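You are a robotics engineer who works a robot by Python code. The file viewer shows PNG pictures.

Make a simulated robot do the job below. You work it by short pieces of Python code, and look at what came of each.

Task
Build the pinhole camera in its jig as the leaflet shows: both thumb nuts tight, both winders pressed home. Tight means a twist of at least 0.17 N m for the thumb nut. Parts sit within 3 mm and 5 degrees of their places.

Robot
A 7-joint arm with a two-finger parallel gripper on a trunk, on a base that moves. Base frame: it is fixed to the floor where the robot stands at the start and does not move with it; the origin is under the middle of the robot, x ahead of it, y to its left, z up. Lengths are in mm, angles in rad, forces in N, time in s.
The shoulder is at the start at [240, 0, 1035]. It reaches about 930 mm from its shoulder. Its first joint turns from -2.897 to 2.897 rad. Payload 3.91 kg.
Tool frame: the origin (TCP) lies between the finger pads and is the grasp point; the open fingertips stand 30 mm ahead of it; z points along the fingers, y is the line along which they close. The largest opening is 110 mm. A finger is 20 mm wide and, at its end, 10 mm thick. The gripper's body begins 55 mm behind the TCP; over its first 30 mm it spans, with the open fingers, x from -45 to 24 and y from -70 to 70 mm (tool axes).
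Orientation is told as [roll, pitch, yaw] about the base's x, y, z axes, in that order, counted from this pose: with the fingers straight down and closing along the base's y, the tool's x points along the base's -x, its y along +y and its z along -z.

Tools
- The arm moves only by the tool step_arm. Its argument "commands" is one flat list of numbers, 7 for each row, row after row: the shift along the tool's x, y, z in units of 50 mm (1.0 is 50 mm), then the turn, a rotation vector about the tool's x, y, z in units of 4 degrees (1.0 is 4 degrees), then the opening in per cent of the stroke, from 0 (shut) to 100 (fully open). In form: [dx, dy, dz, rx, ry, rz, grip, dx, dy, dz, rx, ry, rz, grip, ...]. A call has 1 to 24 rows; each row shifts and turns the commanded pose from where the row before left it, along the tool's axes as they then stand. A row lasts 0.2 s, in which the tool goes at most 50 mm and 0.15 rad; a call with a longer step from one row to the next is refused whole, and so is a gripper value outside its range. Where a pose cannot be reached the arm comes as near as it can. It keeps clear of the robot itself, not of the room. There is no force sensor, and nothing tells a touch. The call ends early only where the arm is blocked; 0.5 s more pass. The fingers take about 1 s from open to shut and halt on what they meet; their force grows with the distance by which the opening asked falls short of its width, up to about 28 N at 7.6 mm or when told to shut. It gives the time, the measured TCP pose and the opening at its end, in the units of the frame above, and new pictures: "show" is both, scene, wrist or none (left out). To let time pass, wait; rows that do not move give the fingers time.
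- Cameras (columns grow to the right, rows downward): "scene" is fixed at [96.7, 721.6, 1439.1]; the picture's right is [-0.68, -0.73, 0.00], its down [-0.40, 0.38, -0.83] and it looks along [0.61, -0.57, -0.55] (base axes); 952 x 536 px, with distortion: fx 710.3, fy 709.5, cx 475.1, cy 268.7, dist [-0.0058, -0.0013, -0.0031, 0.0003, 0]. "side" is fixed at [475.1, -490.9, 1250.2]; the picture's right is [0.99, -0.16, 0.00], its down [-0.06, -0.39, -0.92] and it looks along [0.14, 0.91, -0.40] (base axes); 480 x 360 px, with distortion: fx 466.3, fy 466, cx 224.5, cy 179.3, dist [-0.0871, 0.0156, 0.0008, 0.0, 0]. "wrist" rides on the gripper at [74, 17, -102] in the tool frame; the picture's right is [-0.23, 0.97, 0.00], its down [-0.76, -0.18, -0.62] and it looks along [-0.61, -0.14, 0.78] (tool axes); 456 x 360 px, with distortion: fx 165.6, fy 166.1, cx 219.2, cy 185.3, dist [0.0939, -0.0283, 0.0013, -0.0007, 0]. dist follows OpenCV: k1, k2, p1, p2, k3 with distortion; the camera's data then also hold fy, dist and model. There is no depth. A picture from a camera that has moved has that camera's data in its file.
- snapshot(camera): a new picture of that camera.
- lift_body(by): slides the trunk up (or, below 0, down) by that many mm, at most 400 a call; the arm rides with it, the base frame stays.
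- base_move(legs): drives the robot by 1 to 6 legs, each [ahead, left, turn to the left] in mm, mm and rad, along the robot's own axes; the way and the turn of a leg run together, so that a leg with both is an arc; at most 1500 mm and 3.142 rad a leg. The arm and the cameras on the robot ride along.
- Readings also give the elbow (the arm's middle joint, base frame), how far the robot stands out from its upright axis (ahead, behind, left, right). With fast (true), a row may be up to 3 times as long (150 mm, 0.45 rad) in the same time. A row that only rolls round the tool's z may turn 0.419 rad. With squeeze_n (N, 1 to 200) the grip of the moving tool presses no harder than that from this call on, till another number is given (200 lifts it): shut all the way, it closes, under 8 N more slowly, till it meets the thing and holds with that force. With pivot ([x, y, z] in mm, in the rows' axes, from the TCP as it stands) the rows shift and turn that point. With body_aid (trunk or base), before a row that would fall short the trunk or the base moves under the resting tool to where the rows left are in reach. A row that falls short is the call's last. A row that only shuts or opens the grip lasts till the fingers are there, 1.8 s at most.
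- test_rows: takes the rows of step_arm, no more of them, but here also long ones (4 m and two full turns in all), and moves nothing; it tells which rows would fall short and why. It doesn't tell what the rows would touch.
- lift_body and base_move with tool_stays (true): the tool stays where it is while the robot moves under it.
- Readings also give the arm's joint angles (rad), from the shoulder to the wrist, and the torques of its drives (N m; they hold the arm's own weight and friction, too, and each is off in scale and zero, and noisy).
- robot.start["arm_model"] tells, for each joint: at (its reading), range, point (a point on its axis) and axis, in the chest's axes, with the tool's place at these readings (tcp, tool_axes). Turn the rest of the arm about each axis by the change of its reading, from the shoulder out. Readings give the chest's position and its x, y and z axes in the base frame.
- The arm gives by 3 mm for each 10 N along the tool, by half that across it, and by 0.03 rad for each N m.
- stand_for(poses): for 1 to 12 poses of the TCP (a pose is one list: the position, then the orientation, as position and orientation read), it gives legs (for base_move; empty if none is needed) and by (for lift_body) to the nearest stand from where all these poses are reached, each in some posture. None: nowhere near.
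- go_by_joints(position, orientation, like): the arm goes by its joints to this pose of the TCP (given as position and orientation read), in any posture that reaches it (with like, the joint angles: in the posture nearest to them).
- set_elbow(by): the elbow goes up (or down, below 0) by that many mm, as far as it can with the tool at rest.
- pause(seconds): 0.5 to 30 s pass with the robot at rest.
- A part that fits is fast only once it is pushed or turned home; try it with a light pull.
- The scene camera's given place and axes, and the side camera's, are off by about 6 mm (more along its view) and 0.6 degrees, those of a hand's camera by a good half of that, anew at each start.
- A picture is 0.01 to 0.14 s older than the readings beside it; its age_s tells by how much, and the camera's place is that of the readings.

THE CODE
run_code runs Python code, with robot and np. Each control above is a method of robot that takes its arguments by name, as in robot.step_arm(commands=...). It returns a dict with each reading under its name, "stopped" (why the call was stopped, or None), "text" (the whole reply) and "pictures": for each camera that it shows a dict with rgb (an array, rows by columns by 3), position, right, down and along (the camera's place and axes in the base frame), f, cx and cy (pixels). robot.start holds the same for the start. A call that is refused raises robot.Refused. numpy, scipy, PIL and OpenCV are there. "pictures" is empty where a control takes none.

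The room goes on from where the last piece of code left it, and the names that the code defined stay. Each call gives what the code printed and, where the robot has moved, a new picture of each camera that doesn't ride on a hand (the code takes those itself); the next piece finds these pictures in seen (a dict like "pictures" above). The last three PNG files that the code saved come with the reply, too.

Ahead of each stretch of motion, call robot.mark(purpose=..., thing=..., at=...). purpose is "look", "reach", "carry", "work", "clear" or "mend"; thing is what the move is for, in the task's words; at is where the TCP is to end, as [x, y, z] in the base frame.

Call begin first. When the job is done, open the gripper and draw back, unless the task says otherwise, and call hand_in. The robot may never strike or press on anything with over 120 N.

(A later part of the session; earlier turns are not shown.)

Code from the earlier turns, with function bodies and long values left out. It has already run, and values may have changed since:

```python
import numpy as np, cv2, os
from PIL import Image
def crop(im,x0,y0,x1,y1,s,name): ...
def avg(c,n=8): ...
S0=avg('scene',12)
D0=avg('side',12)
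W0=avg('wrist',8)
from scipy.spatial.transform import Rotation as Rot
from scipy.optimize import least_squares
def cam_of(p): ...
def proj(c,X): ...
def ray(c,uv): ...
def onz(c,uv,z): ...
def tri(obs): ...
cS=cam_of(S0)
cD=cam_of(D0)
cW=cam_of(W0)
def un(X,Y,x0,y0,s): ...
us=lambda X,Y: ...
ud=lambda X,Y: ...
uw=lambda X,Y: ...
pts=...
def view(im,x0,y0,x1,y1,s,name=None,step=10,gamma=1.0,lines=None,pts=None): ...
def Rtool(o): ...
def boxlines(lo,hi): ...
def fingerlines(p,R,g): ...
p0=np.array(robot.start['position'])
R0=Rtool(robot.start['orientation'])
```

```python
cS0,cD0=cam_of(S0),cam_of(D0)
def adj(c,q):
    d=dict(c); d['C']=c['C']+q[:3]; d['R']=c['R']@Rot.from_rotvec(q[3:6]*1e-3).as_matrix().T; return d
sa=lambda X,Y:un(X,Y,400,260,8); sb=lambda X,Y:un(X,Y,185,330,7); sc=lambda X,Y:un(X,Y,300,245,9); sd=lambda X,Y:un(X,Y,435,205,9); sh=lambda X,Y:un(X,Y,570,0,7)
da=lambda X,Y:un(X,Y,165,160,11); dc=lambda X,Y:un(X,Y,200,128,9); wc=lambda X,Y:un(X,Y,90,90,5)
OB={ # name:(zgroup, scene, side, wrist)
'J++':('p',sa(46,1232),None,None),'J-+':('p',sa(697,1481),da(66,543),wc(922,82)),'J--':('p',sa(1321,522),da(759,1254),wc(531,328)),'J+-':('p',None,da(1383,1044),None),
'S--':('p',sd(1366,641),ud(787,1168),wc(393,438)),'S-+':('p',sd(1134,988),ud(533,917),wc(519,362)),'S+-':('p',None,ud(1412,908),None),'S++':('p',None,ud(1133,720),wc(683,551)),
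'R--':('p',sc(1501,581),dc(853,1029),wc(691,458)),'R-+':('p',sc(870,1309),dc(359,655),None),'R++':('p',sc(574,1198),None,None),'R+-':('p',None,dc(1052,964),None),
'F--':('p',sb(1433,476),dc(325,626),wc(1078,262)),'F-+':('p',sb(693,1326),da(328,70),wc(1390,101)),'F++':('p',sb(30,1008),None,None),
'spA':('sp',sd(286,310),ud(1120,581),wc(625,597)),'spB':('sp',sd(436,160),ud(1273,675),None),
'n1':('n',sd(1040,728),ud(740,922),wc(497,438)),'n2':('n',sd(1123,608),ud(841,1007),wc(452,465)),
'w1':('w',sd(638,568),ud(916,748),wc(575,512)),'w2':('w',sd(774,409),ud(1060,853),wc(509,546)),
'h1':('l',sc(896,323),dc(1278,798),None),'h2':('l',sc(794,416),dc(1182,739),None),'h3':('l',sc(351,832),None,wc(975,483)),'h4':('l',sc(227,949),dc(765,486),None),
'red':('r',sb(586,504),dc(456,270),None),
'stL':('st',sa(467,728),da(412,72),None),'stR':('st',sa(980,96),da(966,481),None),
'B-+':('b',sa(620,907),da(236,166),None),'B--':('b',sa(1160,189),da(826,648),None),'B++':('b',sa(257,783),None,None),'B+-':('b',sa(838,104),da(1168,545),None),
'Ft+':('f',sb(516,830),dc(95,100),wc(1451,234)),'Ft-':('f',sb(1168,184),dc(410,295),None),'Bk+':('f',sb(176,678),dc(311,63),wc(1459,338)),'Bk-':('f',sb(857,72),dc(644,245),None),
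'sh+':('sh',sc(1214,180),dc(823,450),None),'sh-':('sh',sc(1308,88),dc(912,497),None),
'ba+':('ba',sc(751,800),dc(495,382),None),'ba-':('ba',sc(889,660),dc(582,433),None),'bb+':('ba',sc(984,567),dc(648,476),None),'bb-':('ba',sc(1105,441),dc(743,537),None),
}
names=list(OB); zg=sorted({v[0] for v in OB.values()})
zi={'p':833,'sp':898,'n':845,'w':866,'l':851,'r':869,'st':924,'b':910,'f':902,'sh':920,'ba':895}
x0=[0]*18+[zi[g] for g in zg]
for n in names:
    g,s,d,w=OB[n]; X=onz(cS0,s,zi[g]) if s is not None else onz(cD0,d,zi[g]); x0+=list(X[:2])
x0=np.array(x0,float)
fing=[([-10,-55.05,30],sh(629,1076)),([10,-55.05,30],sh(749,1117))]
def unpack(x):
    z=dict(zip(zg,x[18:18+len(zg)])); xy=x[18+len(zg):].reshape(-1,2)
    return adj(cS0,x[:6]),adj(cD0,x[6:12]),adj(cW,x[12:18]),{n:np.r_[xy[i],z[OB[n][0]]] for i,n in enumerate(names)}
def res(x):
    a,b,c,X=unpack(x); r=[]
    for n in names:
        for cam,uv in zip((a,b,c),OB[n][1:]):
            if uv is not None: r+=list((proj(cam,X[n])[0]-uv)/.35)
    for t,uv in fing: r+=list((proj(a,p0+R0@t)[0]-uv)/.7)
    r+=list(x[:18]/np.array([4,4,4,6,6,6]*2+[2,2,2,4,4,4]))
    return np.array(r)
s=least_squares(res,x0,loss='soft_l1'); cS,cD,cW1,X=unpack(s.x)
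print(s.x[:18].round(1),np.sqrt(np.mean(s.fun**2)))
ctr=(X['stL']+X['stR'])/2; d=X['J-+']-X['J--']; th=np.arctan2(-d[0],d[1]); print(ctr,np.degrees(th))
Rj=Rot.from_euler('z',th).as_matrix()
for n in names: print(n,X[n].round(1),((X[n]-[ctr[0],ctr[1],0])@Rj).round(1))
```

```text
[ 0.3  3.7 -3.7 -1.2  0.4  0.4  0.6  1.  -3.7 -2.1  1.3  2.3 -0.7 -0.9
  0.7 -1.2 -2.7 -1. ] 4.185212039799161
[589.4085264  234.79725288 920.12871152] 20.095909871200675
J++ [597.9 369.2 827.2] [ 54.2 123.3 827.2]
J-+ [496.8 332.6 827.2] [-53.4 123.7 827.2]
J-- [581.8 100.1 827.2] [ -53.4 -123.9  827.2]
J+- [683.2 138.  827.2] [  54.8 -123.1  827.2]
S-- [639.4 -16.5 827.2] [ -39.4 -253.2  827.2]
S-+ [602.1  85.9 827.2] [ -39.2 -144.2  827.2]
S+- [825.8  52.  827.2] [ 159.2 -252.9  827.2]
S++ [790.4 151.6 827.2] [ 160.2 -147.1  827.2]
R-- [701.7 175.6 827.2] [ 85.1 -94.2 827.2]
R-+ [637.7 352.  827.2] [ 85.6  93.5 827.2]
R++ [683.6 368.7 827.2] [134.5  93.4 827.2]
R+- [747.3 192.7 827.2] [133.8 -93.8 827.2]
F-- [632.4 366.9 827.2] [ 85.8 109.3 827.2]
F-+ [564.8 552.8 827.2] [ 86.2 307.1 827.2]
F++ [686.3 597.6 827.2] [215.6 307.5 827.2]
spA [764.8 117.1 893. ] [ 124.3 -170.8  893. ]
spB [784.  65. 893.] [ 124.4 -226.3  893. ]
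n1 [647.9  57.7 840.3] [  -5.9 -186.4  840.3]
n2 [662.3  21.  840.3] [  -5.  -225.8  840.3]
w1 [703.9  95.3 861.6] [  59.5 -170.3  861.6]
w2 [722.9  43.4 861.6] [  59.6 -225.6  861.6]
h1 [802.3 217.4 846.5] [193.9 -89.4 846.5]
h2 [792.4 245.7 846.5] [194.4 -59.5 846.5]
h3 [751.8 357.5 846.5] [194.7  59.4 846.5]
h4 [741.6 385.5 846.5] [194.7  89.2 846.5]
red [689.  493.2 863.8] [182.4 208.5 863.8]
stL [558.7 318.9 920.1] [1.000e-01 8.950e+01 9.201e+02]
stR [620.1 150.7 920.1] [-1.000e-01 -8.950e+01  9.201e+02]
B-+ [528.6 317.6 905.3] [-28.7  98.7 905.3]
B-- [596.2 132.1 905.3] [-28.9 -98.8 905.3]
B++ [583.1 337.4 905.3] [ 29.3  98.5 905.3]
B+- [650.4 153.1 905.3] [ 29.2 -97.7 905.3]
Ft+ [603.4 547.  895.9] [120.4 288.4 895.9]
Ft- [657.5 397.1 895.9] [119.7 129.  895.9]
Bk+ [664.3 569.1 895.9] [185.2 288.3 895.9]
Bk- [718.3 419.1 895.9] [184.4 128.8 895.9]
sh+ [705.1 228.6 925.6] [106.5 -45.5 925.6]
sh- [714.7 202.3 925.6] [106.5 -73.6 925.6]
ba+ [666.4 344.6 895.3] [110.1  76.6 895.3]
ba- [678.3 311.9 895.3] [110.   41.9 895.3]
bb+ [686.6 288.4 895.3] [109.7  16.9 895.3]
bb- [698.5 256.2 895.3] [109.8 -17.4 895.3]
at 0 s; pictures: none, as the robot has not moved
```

```python
from scipy.ndimage import map_coordinates, gaussian_filter
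import time
r=res(s.x); i=0
for n in names:
    for cn,cam,uv in zip('SDW',(cS,cD,cW1),OB[n][1:]):
        if uv is not None:
            e=proj(cam,X[n])[0]-uv
            if np.abs(e).max()>.9: print(n,cn,e.round(1))
def Rz(a): c,s_=np.cos(a),np.sin(a); return np.array([[c,-s_,0],[s_,c,0],[0,0,1.]])
class Fr:
    def __init__(s,R=np.eye(3),t=np.zeros(3)): s.R=np.array(R,float); s.t=np.array(t,float)
    def __call__(s,X): return np.asarray(X,float)@s.R.T+s.t
    def inv(s,X): return (np.asarray(X,float)-s.t)@s.R
    def sub(s,t,yaw=0,R=None): return Fr(s.R@(Rz(yaw) if R is None else R),s(t))
def B(name,F,x,y,z,fit=True,skip=()): return dict(n=name,k='b',F=F,lo=np.array([min(x),min(y),min(z)],float),hi=np.array([max(x),max(y),max(z)],float),fit=fit,skip=skip)
def C(name,F,r,z,fit=True,skip=()): return dict(n=name,k='c',F=F,r=r,z=(min(z),max(z)),fit=fit,skip=skip)
BE=[(i,j) for i in range(8) for j in range(i+1,8) if bin(i^j).count('1')==1]
def ename(i,j):
    return ''.join('.' if (i^j)&b else '-+'[bool(i&b)] for b in (4,2,1))
BN=[ename(*e) for e in BE]
def epts(p,e,t,Cc):
    if p['k']=='b':
        i,j=BE[e]; g=lambda i:np.array([(p['lo'],p['hi'])[(i>>2)&1][0],(p['lo'],p['hi'])[(i>>1)&1][1],(p['lo'],p['hi'])[i&1][2]])
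        return p['F'](g(i)+np.outer(t,g(j)-g(i)))
    if e<2:
        a=t*2*np.pi; return p['F'](np.stack([p['r']*np.cos(a),p['r']*np.sin(a),np.full(len(t),p['z'][e])],1))
    c=p['F'].inv(Cc); a=np.arctan2(c[1],c[0])+(1 if e==2 else -1)*np.arccos(min(1,p['r']/np.hypot(c[0],c[1])))
    return p['F'](np.stack([np.full(len(t),p['r']*np.cos(a)),np.full(len(t),p['r']*np.sin(a)),p['z'][0]+t*(p['z'][1]-p['z'][0])],1))
def hidden(Xs,Cc,prims,eps=.15):
    h=np.zeros(len(Xs),bool)
    for p in prims:
        if p.get('ghost'): continue
        o=p['F'].inv(Xs); d=p['F'].inv(Cc)-o; d=np.where(np.abs(d)<1e-9,1e-9,d)
        if p['k']=='b':
            t1=(p['lo']+eps-o)/d; t2=(p['hi']-eps-o)/d
            if np.any(p['hi']-p['lo']<2*eps): continue
            a=np.minimum(t1,t2).max(1); b=np.maximum(t1,t2).min(1)
        else:
            if p['z'][1]-p['z'][0]<2*eps: continue
            A=d[:,0]**2+d[:,1]**2; Bq=o[:,0]*d[:,0]+o[:,1]*d[:,1]; Cq=o[:,0]**2+o[:,1]**2-(p['r']-eps)**2
            D=Bq*Bq-A*Cq; sq=np.sqrt(np.maximum(D,0)); t1=(p['z'][0]+eps-o[:,2])/d[:,2]; t2=(p['z'][1]-eps-o[:,2])/d[:,2]
            a=np.maximum((-Bq-sq)/A,np.minimum(t1,t2)); b=np.where(D>0,np.minimum((-Bq+sq)/A,np.maximum(t1,t2)),-1)
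        h|=(a<b)&(b>0)&(a<1)
    return h
def samples(prims,cam,shape,spacing=1.5,allp=False):
    out=[];XX=[]
    for pi,p in enumerate(prims):
        if not(p['fit'] or allp): continue
        for e in range(12 if p['k']=='b' else 4):
            nm=BN[e] if p['k']=='b' else ['bot','top','s1','s2'][e]
            if nm in p['skip']: continue
            Xe=epts(p,e,np.linspace(0,1,9),cam['C'])
            Y=(Xe-cam['C'])@cam['R'].T
            if Y[:,2].min()<5 or (np.hypot(Y[:,0],Y[:,1])/Y[:,2]).min()>1.7: continue
            q=proj(cam,Xe); L=np.linalg.norm(np.diff(q,axis=0),axis=1).sum()
            closed=p['k']=='c' and e<2
            m=0 if closed or allp else 1.2
            n=min(int((L-2*m)/spacing),400)
            if n<1: continue
            t=m/L+(np.arange(n)+.5)/n*(1-2*m/L); out.append([pi,e,t]); XX.append(epts(p,e,t,cam['C']))
    if not out: return []
    XA=np.vstack(XX); h=hidden(XA,cam['C'],prims); q=proj(cam,XA); Y=(XA-cam['C'])@cam['R'].T
    h|=(q[:,0]<3)|(q[:,1]<3)|(q[:,0]>shape[1]-4)|(q[:,1]>shape[0]-4)|(np.hypot(Y[:,0],Y[:,1])/Y[:,2]>1.6)
    k=0;o2=[]
    for pi,e,t in out:
        v=~h[k:k+len(t)]; k+=len(t)
        if v.any(): o2.append((pi,e,t[v]))
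    return o2
def overlay(im,cam,prims,box,s,name,gamma=.7,only=None,step=10):
    a=view(im,*box,s,None,step=step,gamma=gamma)
    for pi,e,t in samples(prims,cam,im.shape,spacing=4./s,allp=True):
        if only and not any(prims[pi]['n'].startswith(o) for o in only): continue
        q=(proj(cam,epts(prims[pi],e,t,cam['C']))-[box[0],box[1]]+.5)*s-.5
        col=(0,255,255) if prims[pi]['fit'] else (255,0,255)
        for u,v in np.round(q).astype(int):
            if 0<=u<a.shape[1]-1 and 0<=v<a.shape[0]-1: a[v,u:u+2]=col;a[v+1,u]=col
    if name: Image.fromarray(a).save(name)
    return a
def prep(im): # half-linear light, for less edge bias
    return (np.clip(im,0,255)/255.)**1.0
def find_edges(im,cam,prims,rng=1.5,thr=.025,mask=None):
    I=prep(im); out=[]
    ss=np.arange(-rng-.5,rng+.501,.125)
    for pi,e,t in samples(prims,cam,im.shape):
        p=prims[pi]; q=proj(cam,epts(p,e,t,cam['C'])); tg=proj(cam,epts(p,e,t+1e-3,cam['C']))-q; tg/=np.linalg.norm(tg,axis=1)[:,None]; n=np.stack([-tg[:,1],tg[:,0]],1)
        prof=0
        for w in (-.8,0,.8):
            G=q[:,None,:]+w*tg[:,None,:]+ss[None,:,None]*n[:,None,:]
            prof=prof+cv2.remap(I.astype(np.float32),G[...,0].astype(np.float32),G[...,1].astype(np.float32),cv2.INTER_CUBIC)/3
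        g=np.linalg.norm(prof[:,8:]-prof[:,:-8],axis=2); sm=ss[4:-4]
        pk=np.zeros_like(g,bool); pk[:,1:-1]=(g[:,1:-1]>=g[:,:-2])&(g[:,1:-1]>g[:,2:])
        sc_=np.where(pk,g*np.exp(-.5*(sm/rng)**2),0); k=sc_.argmax(1); gm=g[np.arange(len(k)),k]
        ok=(sc_.max(1)>0)&(gm>thr)
        if mask is not None: ok&=mask(q)
        if not ok.any(): continue
        kk=np.clip(k,1,g.shape[1]-2); ar=np.arange(len(k)); den=g[ar,kk-1]-2*g[ar,kk]+g[ar,kk+1]; off=sm[kk]+.125*np.clip(.5*(g[ar,kk-1]-g[ar,kk+1])/np.minimum(den,-1e-9),-1,1)
        w=np.clip(gm/.12,0,1)*min(1,(25/ok.sum())**.5)
        out.append((pi,e,t[ok],(q+off[:,None]*n)[ok],n[ok],w[ok]))
    return out
def edge_res(E,cam,prims,w=True):
    if not E: return np.zeros(0)
    q=proj(cam,np.vstack([epts(prims[pi],e,t,cam['C']) for pi,e,t,_,_,_ in E]))
    r=((q-np.vstack([x[3] for x in E]))*np.vstack([x[4] for x in E])).sum(1)
    return r*np.concatenate([x[5] for x in E]) if w else r
def fit(M,free,views,rngs=(2,1.3,1),extra=None,sig=.3,verbose=True,prior=None):
    """M dict of values; free dict name->prior sigma; views: list of fn(M)->(im,cam,prims[,mask])"""
    ks=list(free); sg=np.array([free[k] for k in ks],float); m0=np.array([(prior or {}).get(k,M[k]) for k in ks],float); x=np.array([M[k] for k in ks],float)
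    mk=lambda x:{**M,**dict(zip(ks,x))}
    for rng in rngs:
        Es=[]
        for v in views:
            o=v(mk(x)); Es.append(find_edges(o[0],o[1],o[2],rng,mask=o[3] if len(o)>3 else None))
        def f(x):
            m=mk(x); r=[edge_res(E,*v(m)[1:3])/sig for E,v in zip(Es,views)]
            return np.concatenate(r)
        def g(x): return np.concatenate([(x-m0)/sg]+([extra(mk(x))] if extra else []))
        r0=f(x); g0=g(x); J=np.zeros((len(r0),len(x))); Jg=np.zeros((len(g0),len(x)))
        for i in range(len(x)):
            dx=np.zeros(len(x)); dx[i]=1e-3; J[:,i]=(f(x+dx)-r0)/1e-3; Jg[:,i]=(g(x+dx)-g0)/1e-3
        d=np.zeros(len(x))
        for it in range(12):
            r=r0+J@d; w=1/(1+(r/(1.0*max(1,rng)))**2)*.35
            H=J.T@(J*w[:,None])+Jg.T@Jg; d=-np.linalg.solve(H,J.T@(w*r0)+Jg.T@g0)
        x=x+d
    sd_=np.sqrt(np.diag(np.linalg.inv(H)))
    if verbose: print('n',[sum(len(e[2]) for e in E) for E in Es],'med res px %.2f'%(np.median(np.abs(r))*sig),'|',', '.join('%s %.2f(%.2f)'%(k,a,b) for k,a,b in zip(ks,x,sd_)))
    return mk(x)
deg=np.pi/180
M=dict(jx=589.4,jy=234.8,jth=20.1,zp=827.2,pt=6,
 Ju=.4,Jv=0,Jth=0,Jw=54,Jl=123.5, Su=60.3,Sv=-198.7,Sth=0,Sw=99.7,Sl=54.5, Ru=109.7,Rv=0,Rth=0,Rw=24.4,Rl=93.7, Fu=150.8,Fv=208.3,Fth=0,Fw=64.8,Fl=99,
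 bw=29,bl=98.7,bi=76,bh=78,fl=7,stv=89.3,str=2.5,sth=14,
 spr=12.5,spc=5.7,sph=65.8,spt=2,sAu=124.3,sAv=-170.8,sBu=124.4,sBv=-226.3,
 nr=10.5,nz0=3,nz1=13,n1u=-5.9,n1v=-186.4,n2u=-5,n2v=-225.8,
 wr=12,wz0=20,wz1=34.4,wcap=8,w1u=59.5,w1v=-170.3,w2u=59.6,w2v=-225.6,
 lu=194.4,lv=0,lth=0,lz=19.3,lt=6,lw=29,ll=98.7,
 ftu=120,ftv=208.7,ftth=0,ftx=0,bku=184.8,bkv=208.5,bkth=0,bkx=0,pl=80,ph=68.7,pth=2,
 shu=106.5,shv=-59.5,shth=0,shx=0,shw=15,shh=98.4,sht=1.2,
 bau=110,bav=59.3,bath=0,bax=0,bbu=109.8,bbv=-.2,bbth=0,bbx=0,baw=18.5,bah=68,bat=2)
for i in range(6): M['S%d'%i]=s.x[i];M['D%d'%i]=s.x[6+i];M['W%d'%i]=0.
camS=lambda m:adj(cS0,np.array([m['S%d'%i] for i in range(6)])); camD=lambda m:adj(cD0,np.array([m['D%d'%i] for i in range(6)]))
JF=lambda m:Fr(Rz(m['jth']*deg),[m['jx'],m['jy'],m['zp']])
def tiltF(J,m,k): return J.sub([m[k+'u'],m[k+'v'],0],R=Rz(m[k+'th']*deg)@Rot.from_euler('y',m[k+'x']*deg).as_matrix())
def fixed(m):
    J=JF(m); P=[]
    for k in 'JSRF': P.append(B('pl'+k,J.sub([m[k+'u'],m[k+'v'],0],m[k+'th']*deg),(-m[k+'w'],m[k+'w']),(-m[k+'l'],m[k+'l']),(-m['pt'],0)))
    w=(-m['bw'],m['bw'])
    P.append(B('floor',J,w,(-m['bl'],m['bl']),(0,m['fl']),skip=('.++','.-+','+.-','-.-','.+-','.--')))
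    for sg,k in ((1,'L'),(-1,'R')):
        P.append(B('end'+k,J,w,(sg*m['bi'],sg*m['bl']),(m['fl'],m['bh']),skip=('+.-','-.-','.+-' if sg>0 else '.--')))
        P.append(C('stud'+k,J.sub([0,sg*m['stv'],m['bh']]),m['str'],(0,m['sth']-2),skip=('top','bot')))
    return P
def spool(n,F,m): return [C(n+'b',F,m['spr'],(0,m['spt'])),C(n+'c',F,m['spc'],(m['spt'],m['sph']-m['spt']),skip=('top',)),C(n+'t',F,m['spr'],(m['sph']-m['spt'],m['sph']))]
def nut(n,F,m): return [C(n,F,m['nr'],(0,m['nz1']-m['nz0']))]
def winder(n,F,m): return [C(n,F,m['wr'],(m['wz0']-m['wz1'],-1),skip=('top',)),C(n+'cap',F,m['wcap'],(-1,0),skip=('bot',))]
def slab(n,F,t,w,h): return [B(n,F,(-t,t),(-w,w),(0,h),skip=('+.-','-.-'))]
def loose(m):
    J=JF(m); D={}
    for k in ('sA','sB'): D[k]=spool(k,J.sub([m[k+'u'],m[k+'v'],0]),m)
    for k in ('n1','n2'): D[k]=nut(k,J.sub([m[k+'u'],m[k+'v'],m['nz0']]),m)
    for k in ('w1','w2'): D[k]=winder(k,J.sub([m[k+'u'],m[k+'v'],m['wz1']]),m)
    D['lid']=[B('lid',J.sub([m['lu'],m['lv'],m['lz']],m['lth']*deg),(-m['lw'],m['lw']),(-m['ll'],m['ll']),(-m['lt'],0))]
    for k in ('ft','bk'): D[k]=slab(k,tiltF(J,m,k),m['pth'],m['pl'],m['ph'])
    D['sh']=slab('sh',tiltF(J,m,'sh'),m['sht'],m['shw'],m['shh'])
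    for k in ('ba','bb'): D[k]=slab(k,tiltF(J,m,k),m['bat'],m['baw'],m['bah'])
    return D
def start_model(m): return fixed(m)+sum(loose(m).values(),[])
overlay(S0['f32'],camS(M),start_model(M),(185,205,595,530),4,'a.png')
overlay(D0['f32'],camD(M),start_model(M),(165,128,400,328),7,'b.png')
```

```text
F-- W [-18.7   9.1]
spA W [0.7 1.3]
at 0 s; pictures: a.png, b.png
```

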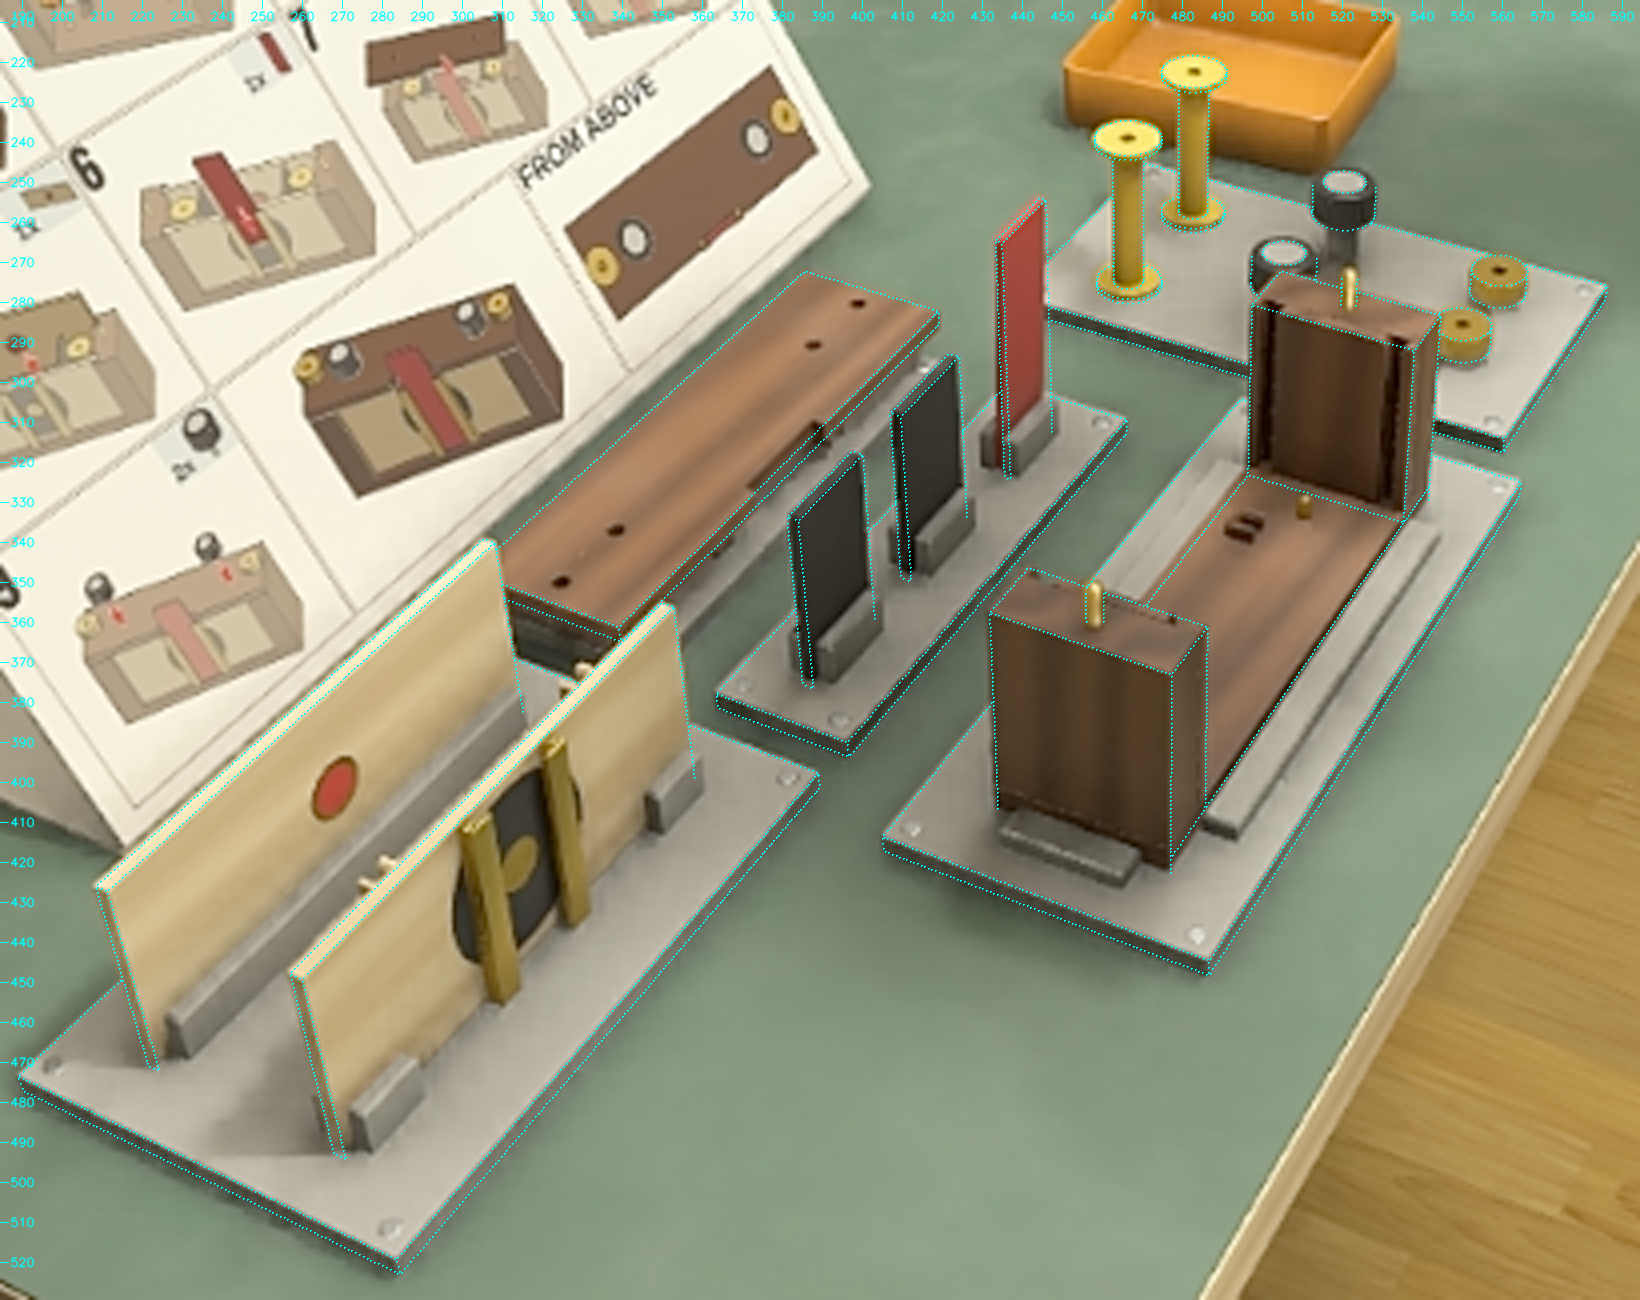

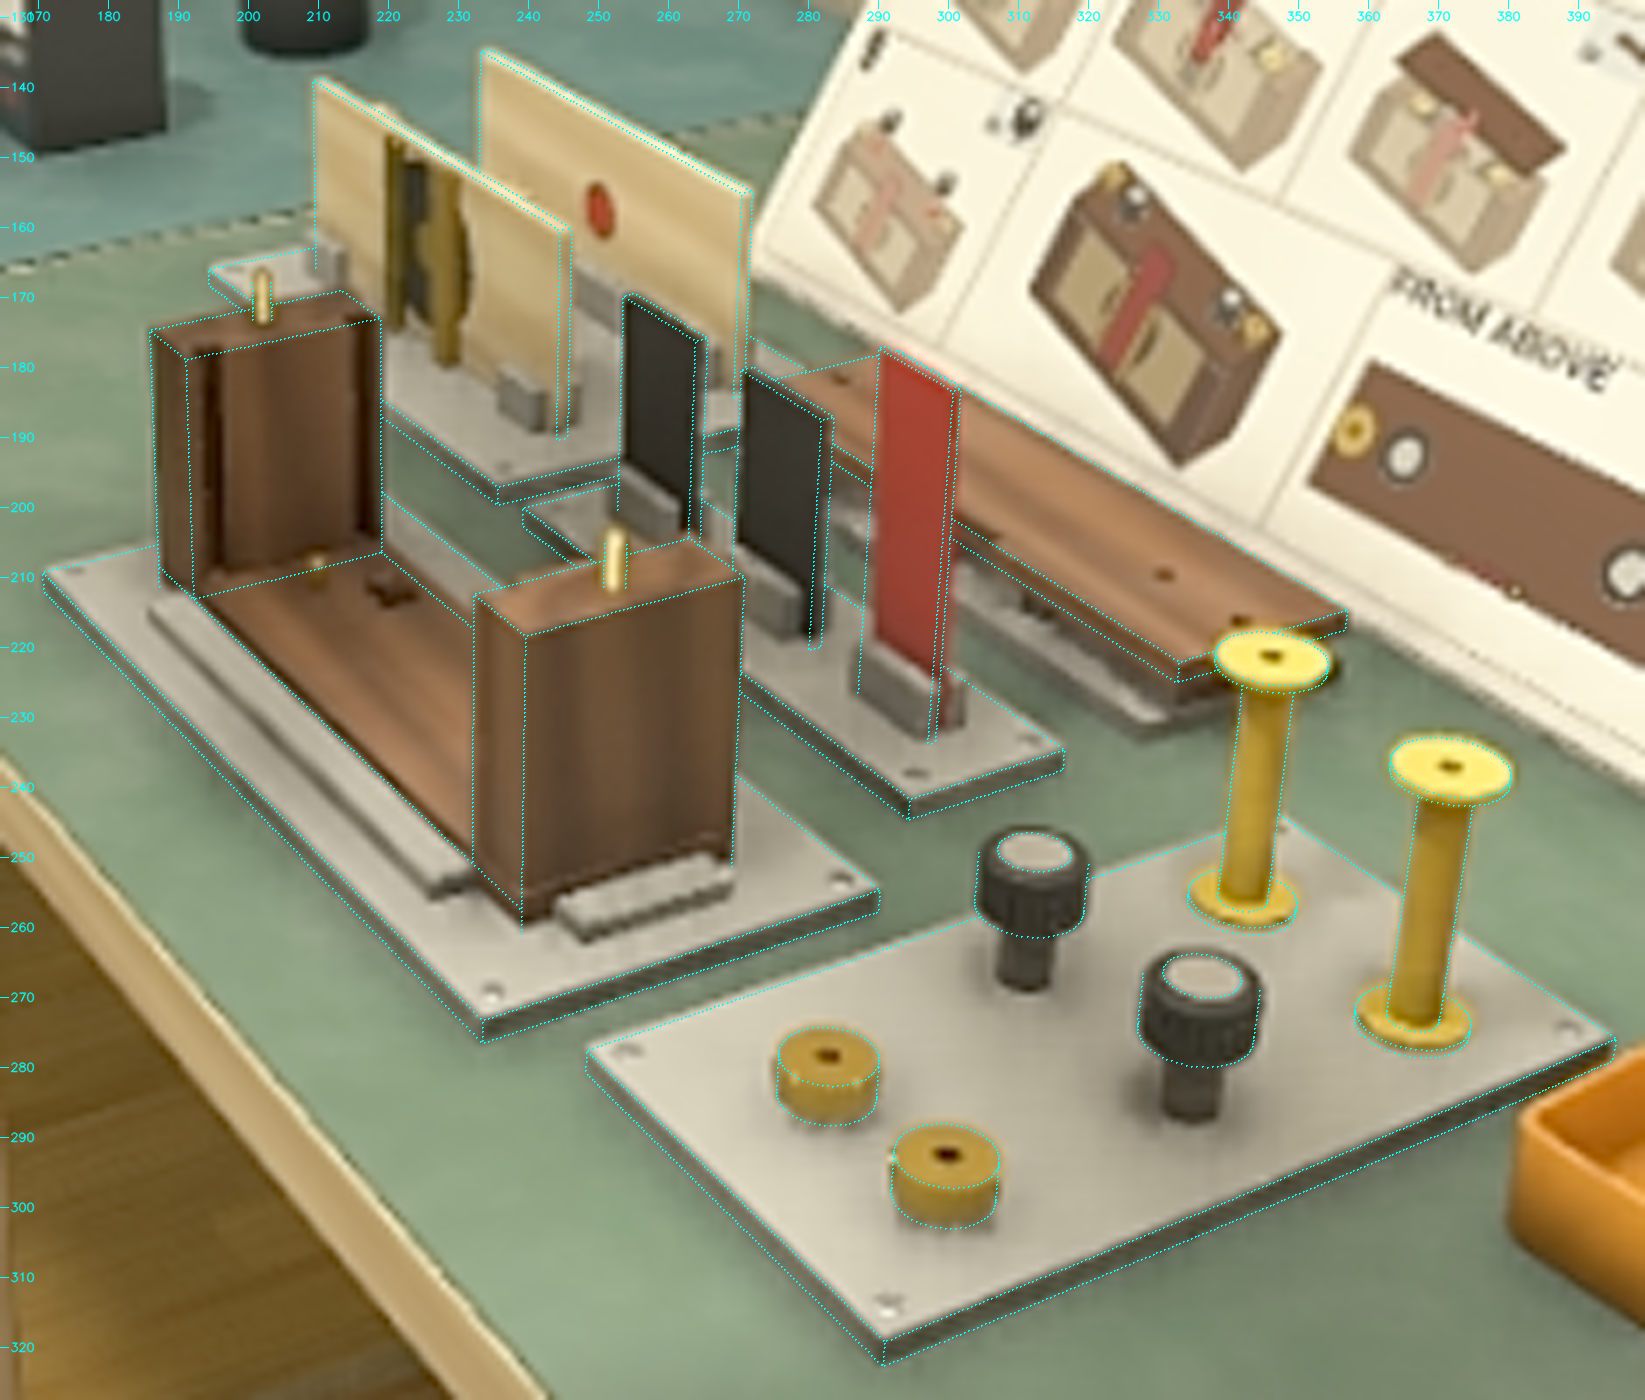

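```python
M.update(bi=78.5,shx=-2,shu=110,fl=8,pt=5)
free={k:3 for k in M if k not in ('jx','jy','zp','jth','sth','W0','W1','W2','W3','W4','W5')}
for k in free:
    if k.endswith('th') or k in('shx','bax','bbx','ftx','bkx'): free[k]=1.
for i in range(6): free['S%d'%i]=free['D%d'%i]=4 if i<3 else 6
free['pth']=1
vS=lambda m:(S0['f32'],camS(m),start_model(m)); vD=lambda m:(D0['f32'],camD(m),start_model(m))
t=time.time(); M1=fit(M,free,[vS,vD],rngs=(1.6,1.2,1)); print(time.time()-t)
overlay(S0['f32'],camS(M1),start_model(M1),(355,205,595,455),6,'a.png')
overlay(D0['f32'],camD(M1),start_model(M1),(165,128,400,328),7,'b.png')
```

```text
n [3185, 1958] med res px 0.07 | pt 7.12(0.10), Ju -0.07(0.12), Jv 0.21(0.15), Jth 0.02(0.06), Jw 54.06(0.15), Jl 124.32(0.33), Su 59.65(0.24), Sv -198.75(0.52), Sth 0.01(0.10), Sw 99.41(0.26), Sl 54.70(0.17), Ru 109.49(0.30), Rv -0.05(0.22), Rth 0.01(0.09), Rw 24.70(0.11), Rl 94.51(0.27), Fu 149.32(0.43), Fv 208.98(0.55), Fth 0.04(0.09), Fw 64.65(0.20), Fl 99.38(0.25), bw 29.23(0.09), bl 99.34(0.27), bi 75.75(0.24), bh 77.84(0.23), fl 10.14(0.18), stv 88.97(0.50), str 1.76(0.20), spr 12.58(0.07), spc 5.82(0.07), sph 65.10(0.21), spt 0.07(0.12), sAu 124.40(0.33), sAv -170.89(0.46), sBu 124.37(0.35), sBv -226.52(0.59), nr 10.96(0.11), nz0 3.47(0.29), nz1 12.12(0.17), n1u -6.27(0.24), n1v -186.99(0.52), n2u -5.00(0.24), n2v -226.35(0.60), wr 12.42(0.14), wz0 19.68(0.28), wz1 33.36(0.18), wcap 7.75(0.14), w1u 59.80(0.26), w1v -170.80(0.49), w2u 59.68(0.26), w2v -226.51(0.60), lu 194.05(0.52), lv 0.15(0.31), lth 0.09(0.12), lz 18.19(0.22), lt 7.80(0.26), lw 29.41(0.15), ll 99.39(0.30), ftu 119.79(0.44), ftv 208.67(0.56), ftth 0.01(0.08), ftx -0.00(0.28), bku 184.20(0.58), bkv 208.90(0.57), bkth -0.03(0.09), bkx 0.13(0.33), pl 80.20(0.22), ph 67.14(0.28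), pth 2.54(0.06), shu 109.58(0.32), shv -59.62(0.25), shth -0.71(0.25), shx -1.80(0.17), shw 16.47(0.13), shh 96.02(0.43), sht 0.00(0.14), bau 109.47(0.37), bav 59.73(0.29), bath -0.29(0.36), bax 0.09(0.30), bbu 109.39(0.37), bbv 0.14(0.25), bbth 0.05(0.36), bbx 0.18(0.31), baw 17.91(0.19), bah 67.38(0.31), bat 1.76(0.10), S0 -0.56(1.33), D0 2.37(0.87), S1 4.38(1.39), D1 0.19(1.75), S2 -5.05(1.66), D2 -4.40(1.24), S3 -3.30(0.98), D3 -1.98(0.74), S4 0.78(0.84), D4 2.58(0.96), S5 1.40(0.82), D5 4.65(0.91)
4.191039085388184
at 0 s; pictures: a.png, b.png
```

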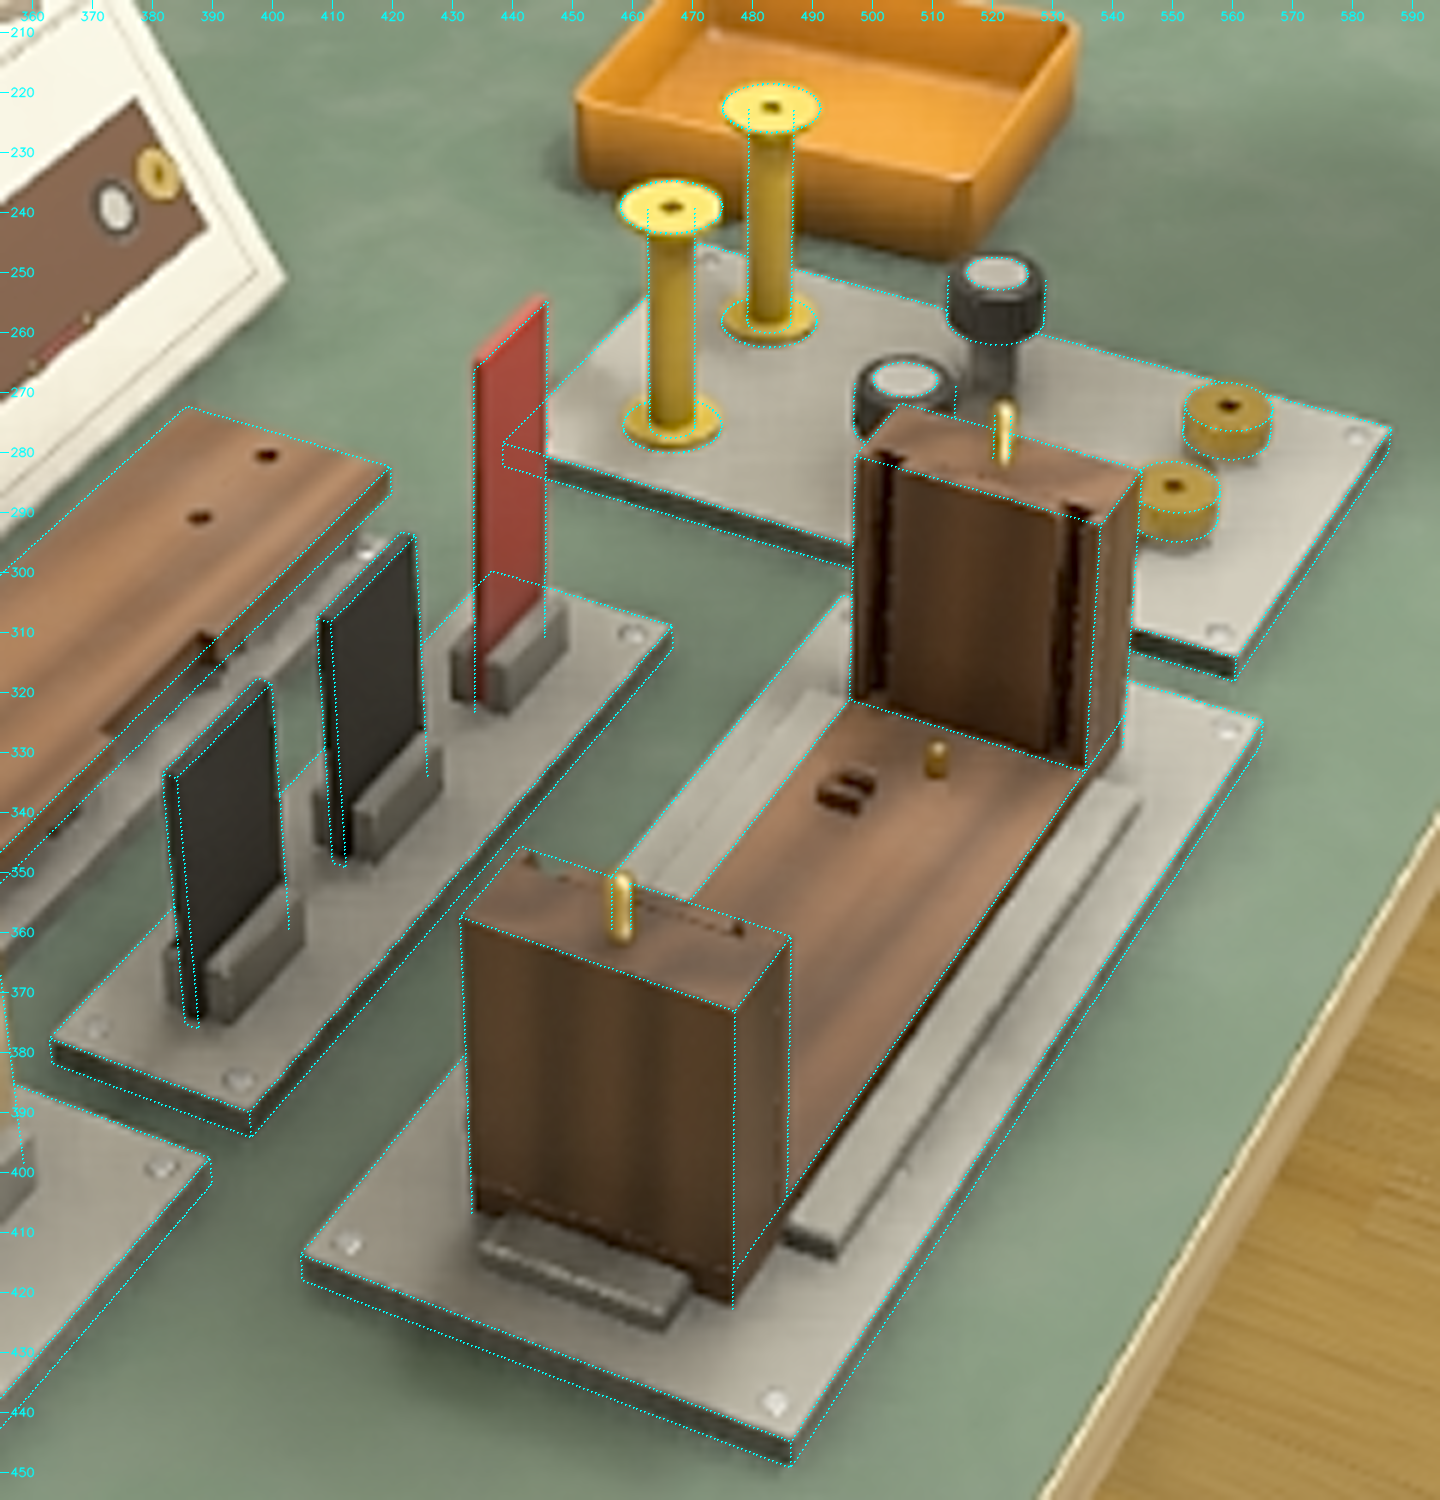

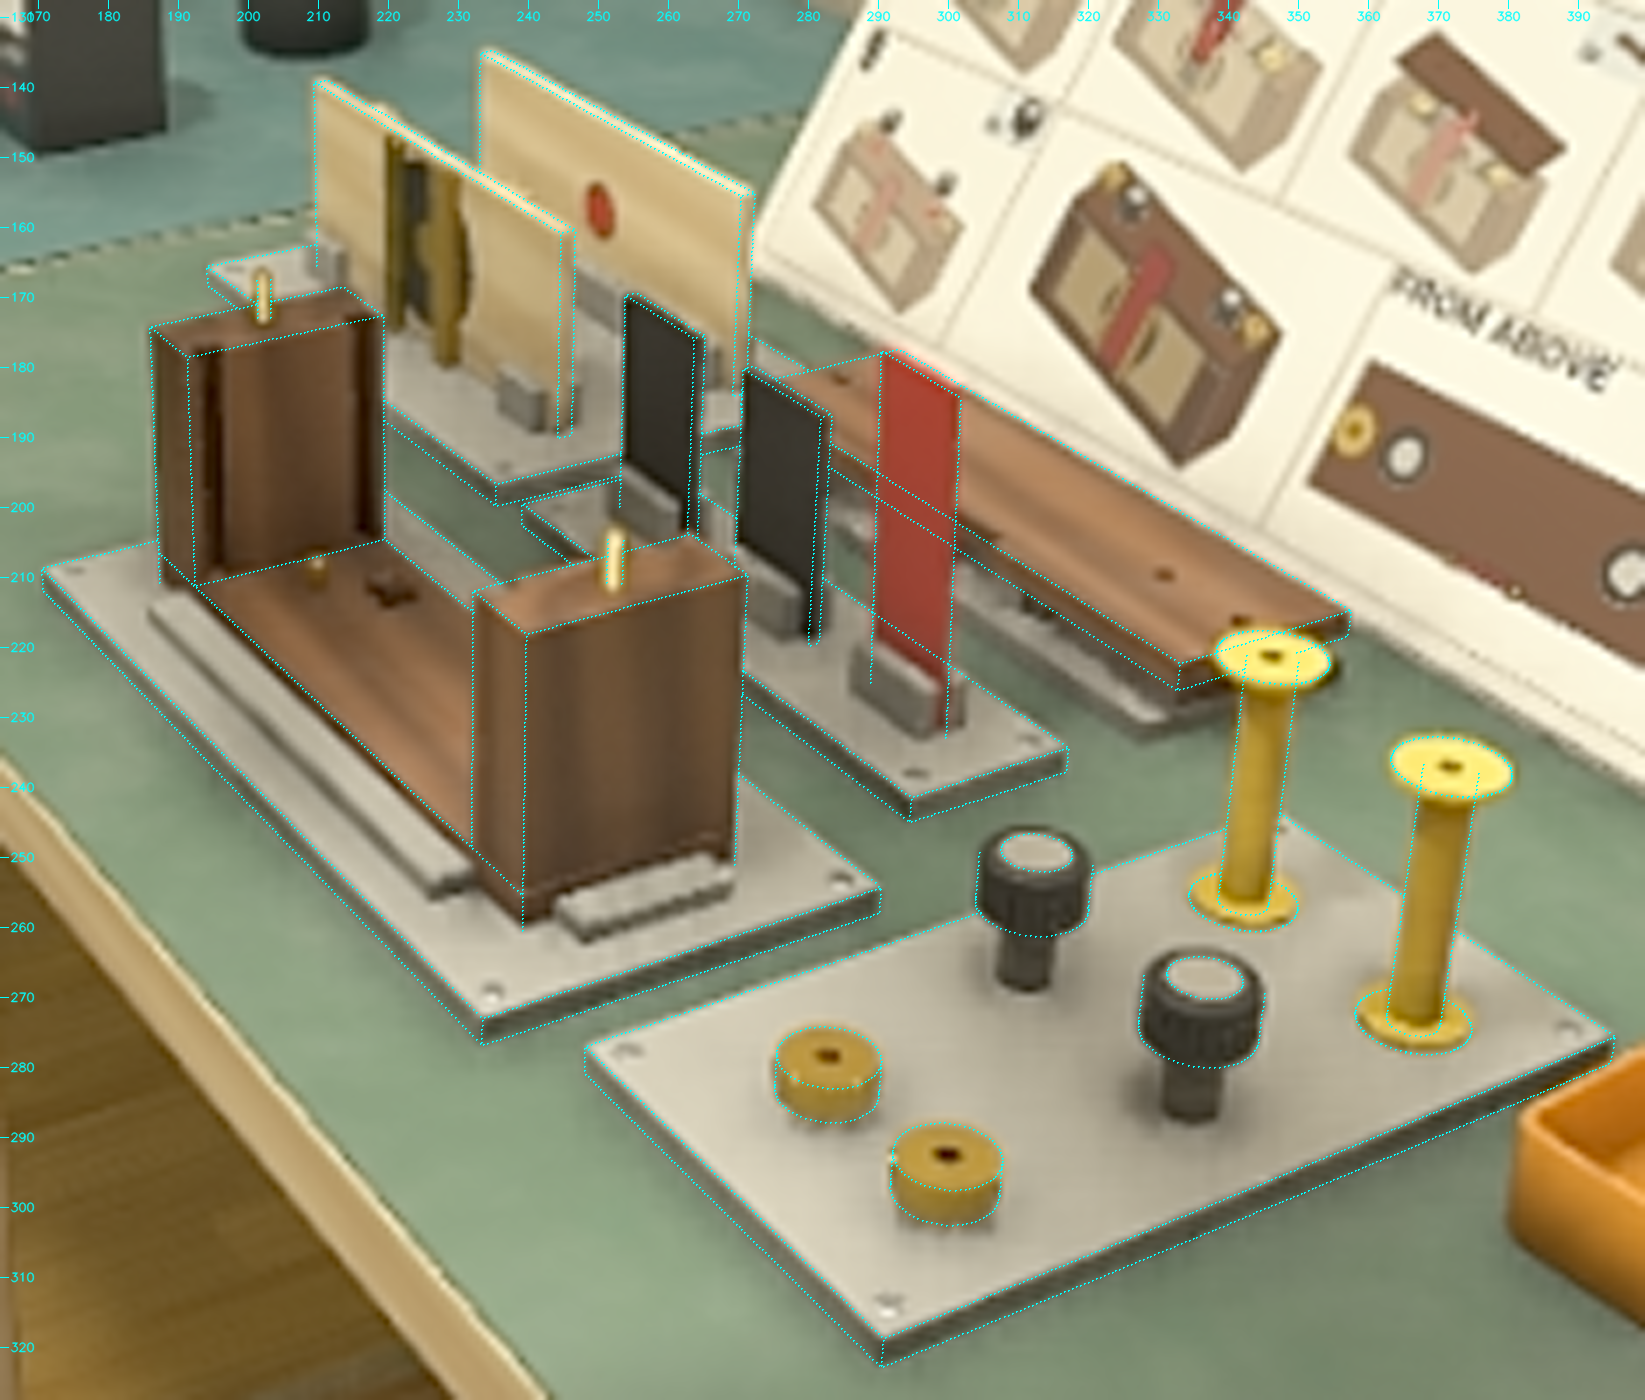

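```python
M=dict(M1)
for k in M:
    if k[0] in 'SD' and k[1].isdigit() or k in('jx','jy','zp','jth'): continue
    if not (k.endswith('th') and k not in('pth','sth') or k in('shx','bax','bbx','ftx','bkx')): M[k]*=1.0055
M.update(Ju=0,Jv=0,Jth=0,Su=60,Sv=-200,Sth=0,Ru=110,Rv=0,Rth=0,Fu=150,Fv=210,Fth=0,spt=1.5,sht=1.2,shw=15,shh=97.5,str=2.5,stv=90)
fr={k:v for k,v in free.items() if k not in 'Ju Jv Jth Su Sv Sth Ru Rv Rth Fu Fv Fth spt sht str stv'.split()}
for k in fr:
    if k[0] in 'SD' and k[1].isdigit(): fr[k]=15
M=fit(M,fr,[vS,vD],rngs=(1.6,1.2,1))
def rect(im,cam,F,o,e1,e2,a,b,s=8,gamma=.6,step=10):
    A,Bq=np.meshgrid(np.arange(a[0],a[1],1/s),np.arange(b[1],b[0],-1/s))
    X=F(np.array(o)+A.reshape(-1,1)*np.array(e1)+Bq.reshape(-1,1)*np.array(e2)); q=proj(cam,X).astype(np.float32)
    r=cv2.remap(im.astype(np.float32),q[:,0].reshape(A.shape),q[:,1].reshape(A.shape),cv2.INTER_CUBIC)
    r=np.ascontiguousarray((255*(np.clip(r,0,255)/255)**gamma).astype(np.uint8))
    for x in range(int(np.ceil(a[0]/step))*step,int(a[1]),step):
        X=int(round((x-a[0])*s)); cv2.putText(r,str(x),(X-8,22),0,.4,(0,255,255),1,cv2.LINE_AA); cv2.line(r,(X,0),(X,8),(0,255,255),1)
        for y in range(int(np.ceil(b[0]/step))*step,int(b[1]),step):
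            Y=int(round((b[1]-y)*s)); cv2.drawMarker(r,(X,Y),(0,255,255),0,4)
    for y in range(int(np.ceil(b[0]/step))*step,int(b[1]),step):
        Y=int(round((b[1]-y)*s)); cv2.putText(r,str(y),(2,Y+4),0,.4,(0,255,255),1,cv2.LINE_AA)
    return r
def save(name,*rows):
    rr=[]
    for row in rows:
        h=max(i.shape[0] for i in row); rr.append(np.hstack([np.pad(i,((0,h-i.shape[0]),(0,4),(0,0))) for i in row]))
    w=max(i.shape[1] for i in rr); Image.fromarray(np.vstack([np.pad(i,((0,4),(0,w-i.shape[1]),(0,0))) for i in rr])).save(name)
J=JF(M); cS=camS(M); cD=camD(M); ex,ey,ez=np.eye(3)
save('a.png',[rect(S0['f32'],cS,J,[0,-76.2,0],ex,ez,(-38,38),(0,98),10,.5),rect(D0['f32'],cD,J,[0,76.2,0],ex,ez,(-38,38),(0,98),10,.5)])
save('b.png',[rect(S0['f32'],cS,J,[0,0,78.3],ex,ey,(-38,38),(-108,-65),10),rect(D0['f32'],cD,J,[0,0,78.3],ex,ey,(-38,38),(-108,-65),10)],[rect(S0['f32'],cS,J,[0,0,78.3],ex,ey,(-38,38),(65,108),10),rect(D0['f32'],cD,J,[0,0,78.3],ex,ey,(-38,38),(65,108),10)],
 [rect(S0['f32'],cS,J,[0,0,10],ex,ey,(-38,38),(-82,-25),10),rect(D0['f32'],cD,J,[0,0,10],ex,ey,(-38,38),(25,82),10)])
save('c.png',[rect(S0['f32'],cS,J,[0,0,67.5],-ey,ex,(-300,-120),(95,145),8,1)],[rect(S0['f32'],cS,J,[118,0,0],-ey,ez,(-300,-120),(-8,78),8,.8)],[rect(S0['f32'],cS,J,[0,0,18.3],-ey,ex,(-105,105),(155,235),7,.8)])
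```

```text
n [3046, 1868] med res px 0.08 | pt 7.20(0.10), Jw 54.18(0.08), Jl 124.69(0.13), Sw 99.76(0.10), Sl 54.90(0.11), Rw 24.78(0.09), Rl 94.46(0.15), Fw 64.84(0.10), Fl 100.96(0.13), bw 29.29(0.05), bl 99.72(0.12), bi 75.95(0.13), bh 78.14(0.13), fl 10.35(0.15), spr 12.26(0.08), spc 5.80(0.07), sph 65.66(0.14), sAu 124.86(0.13), sAv -171.95(0.15), sBu 124.83(0.15), sBv -227.82(0.16), nr 11.00(0.11), nz0 3.34(0.30), nz1 12.06(0.17), n1u -6.17(0.21), n1v -187.97(0.23), n2u -4.84(0.20), n2v -227.49(0.23), wr 12.46(0.14), wz0 19.70(0.28), wz1 33.43(0.17), wcap 7.77(0.13), w1u 60.07(0.20), w1v -171.79(0.23), w2u 59.96(0.18), w2v -227.76(0.21), lu 194.70(0.25), lv -0.44(0.23), lth 0.07(0.11), lz 18.33(0.22), lt 7.83(0.26), lw 29.50(0.14), ll 99.70(0.18), ftu 120.33(0.34), ftv 209.75(0.22), ftth -0.05(0.08), ftx -0.08(0.36), bku 184.80(0.41), bkv 210.00(0.23), bkth -0.14(0.10), bkx 0.17(0.42), pl 81.22(0.13), ph 67.32(0.25), pth 2.58(0.07), shu 109.99(0.21), shv -60.28(0.18), shth -0.09(0.36), shx -1.78(0.19), shw 14.77(0.16), shh 98.34(0.34), bau 109.73(0.26), bav 59.66(0.21), bath -0.32(0.35), bax 0.14(0.30), bbu 109.80(0.25), bbv -0.21(0.21), bbth 0.11(0.35), bbx 0.10(0.30), baw 17.97(0.18), bah 67.63(0.26), bat 1.77(0.09), S0 -1.85(0.48), D0 3.04(0.62), S1 5.91(0.45), D1 -3.36(0.36), S2 -4.92(0.62), D2 -2.54(0.75), S3 -3.72(0.49), D3 -1.72(0.67), S4 -0.93(0.71), D4 3.83(0.82), S5 0.43(0.43), D5 5.49(0.63)
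at 0 s; pictures: a.png, b.png, c.png
```

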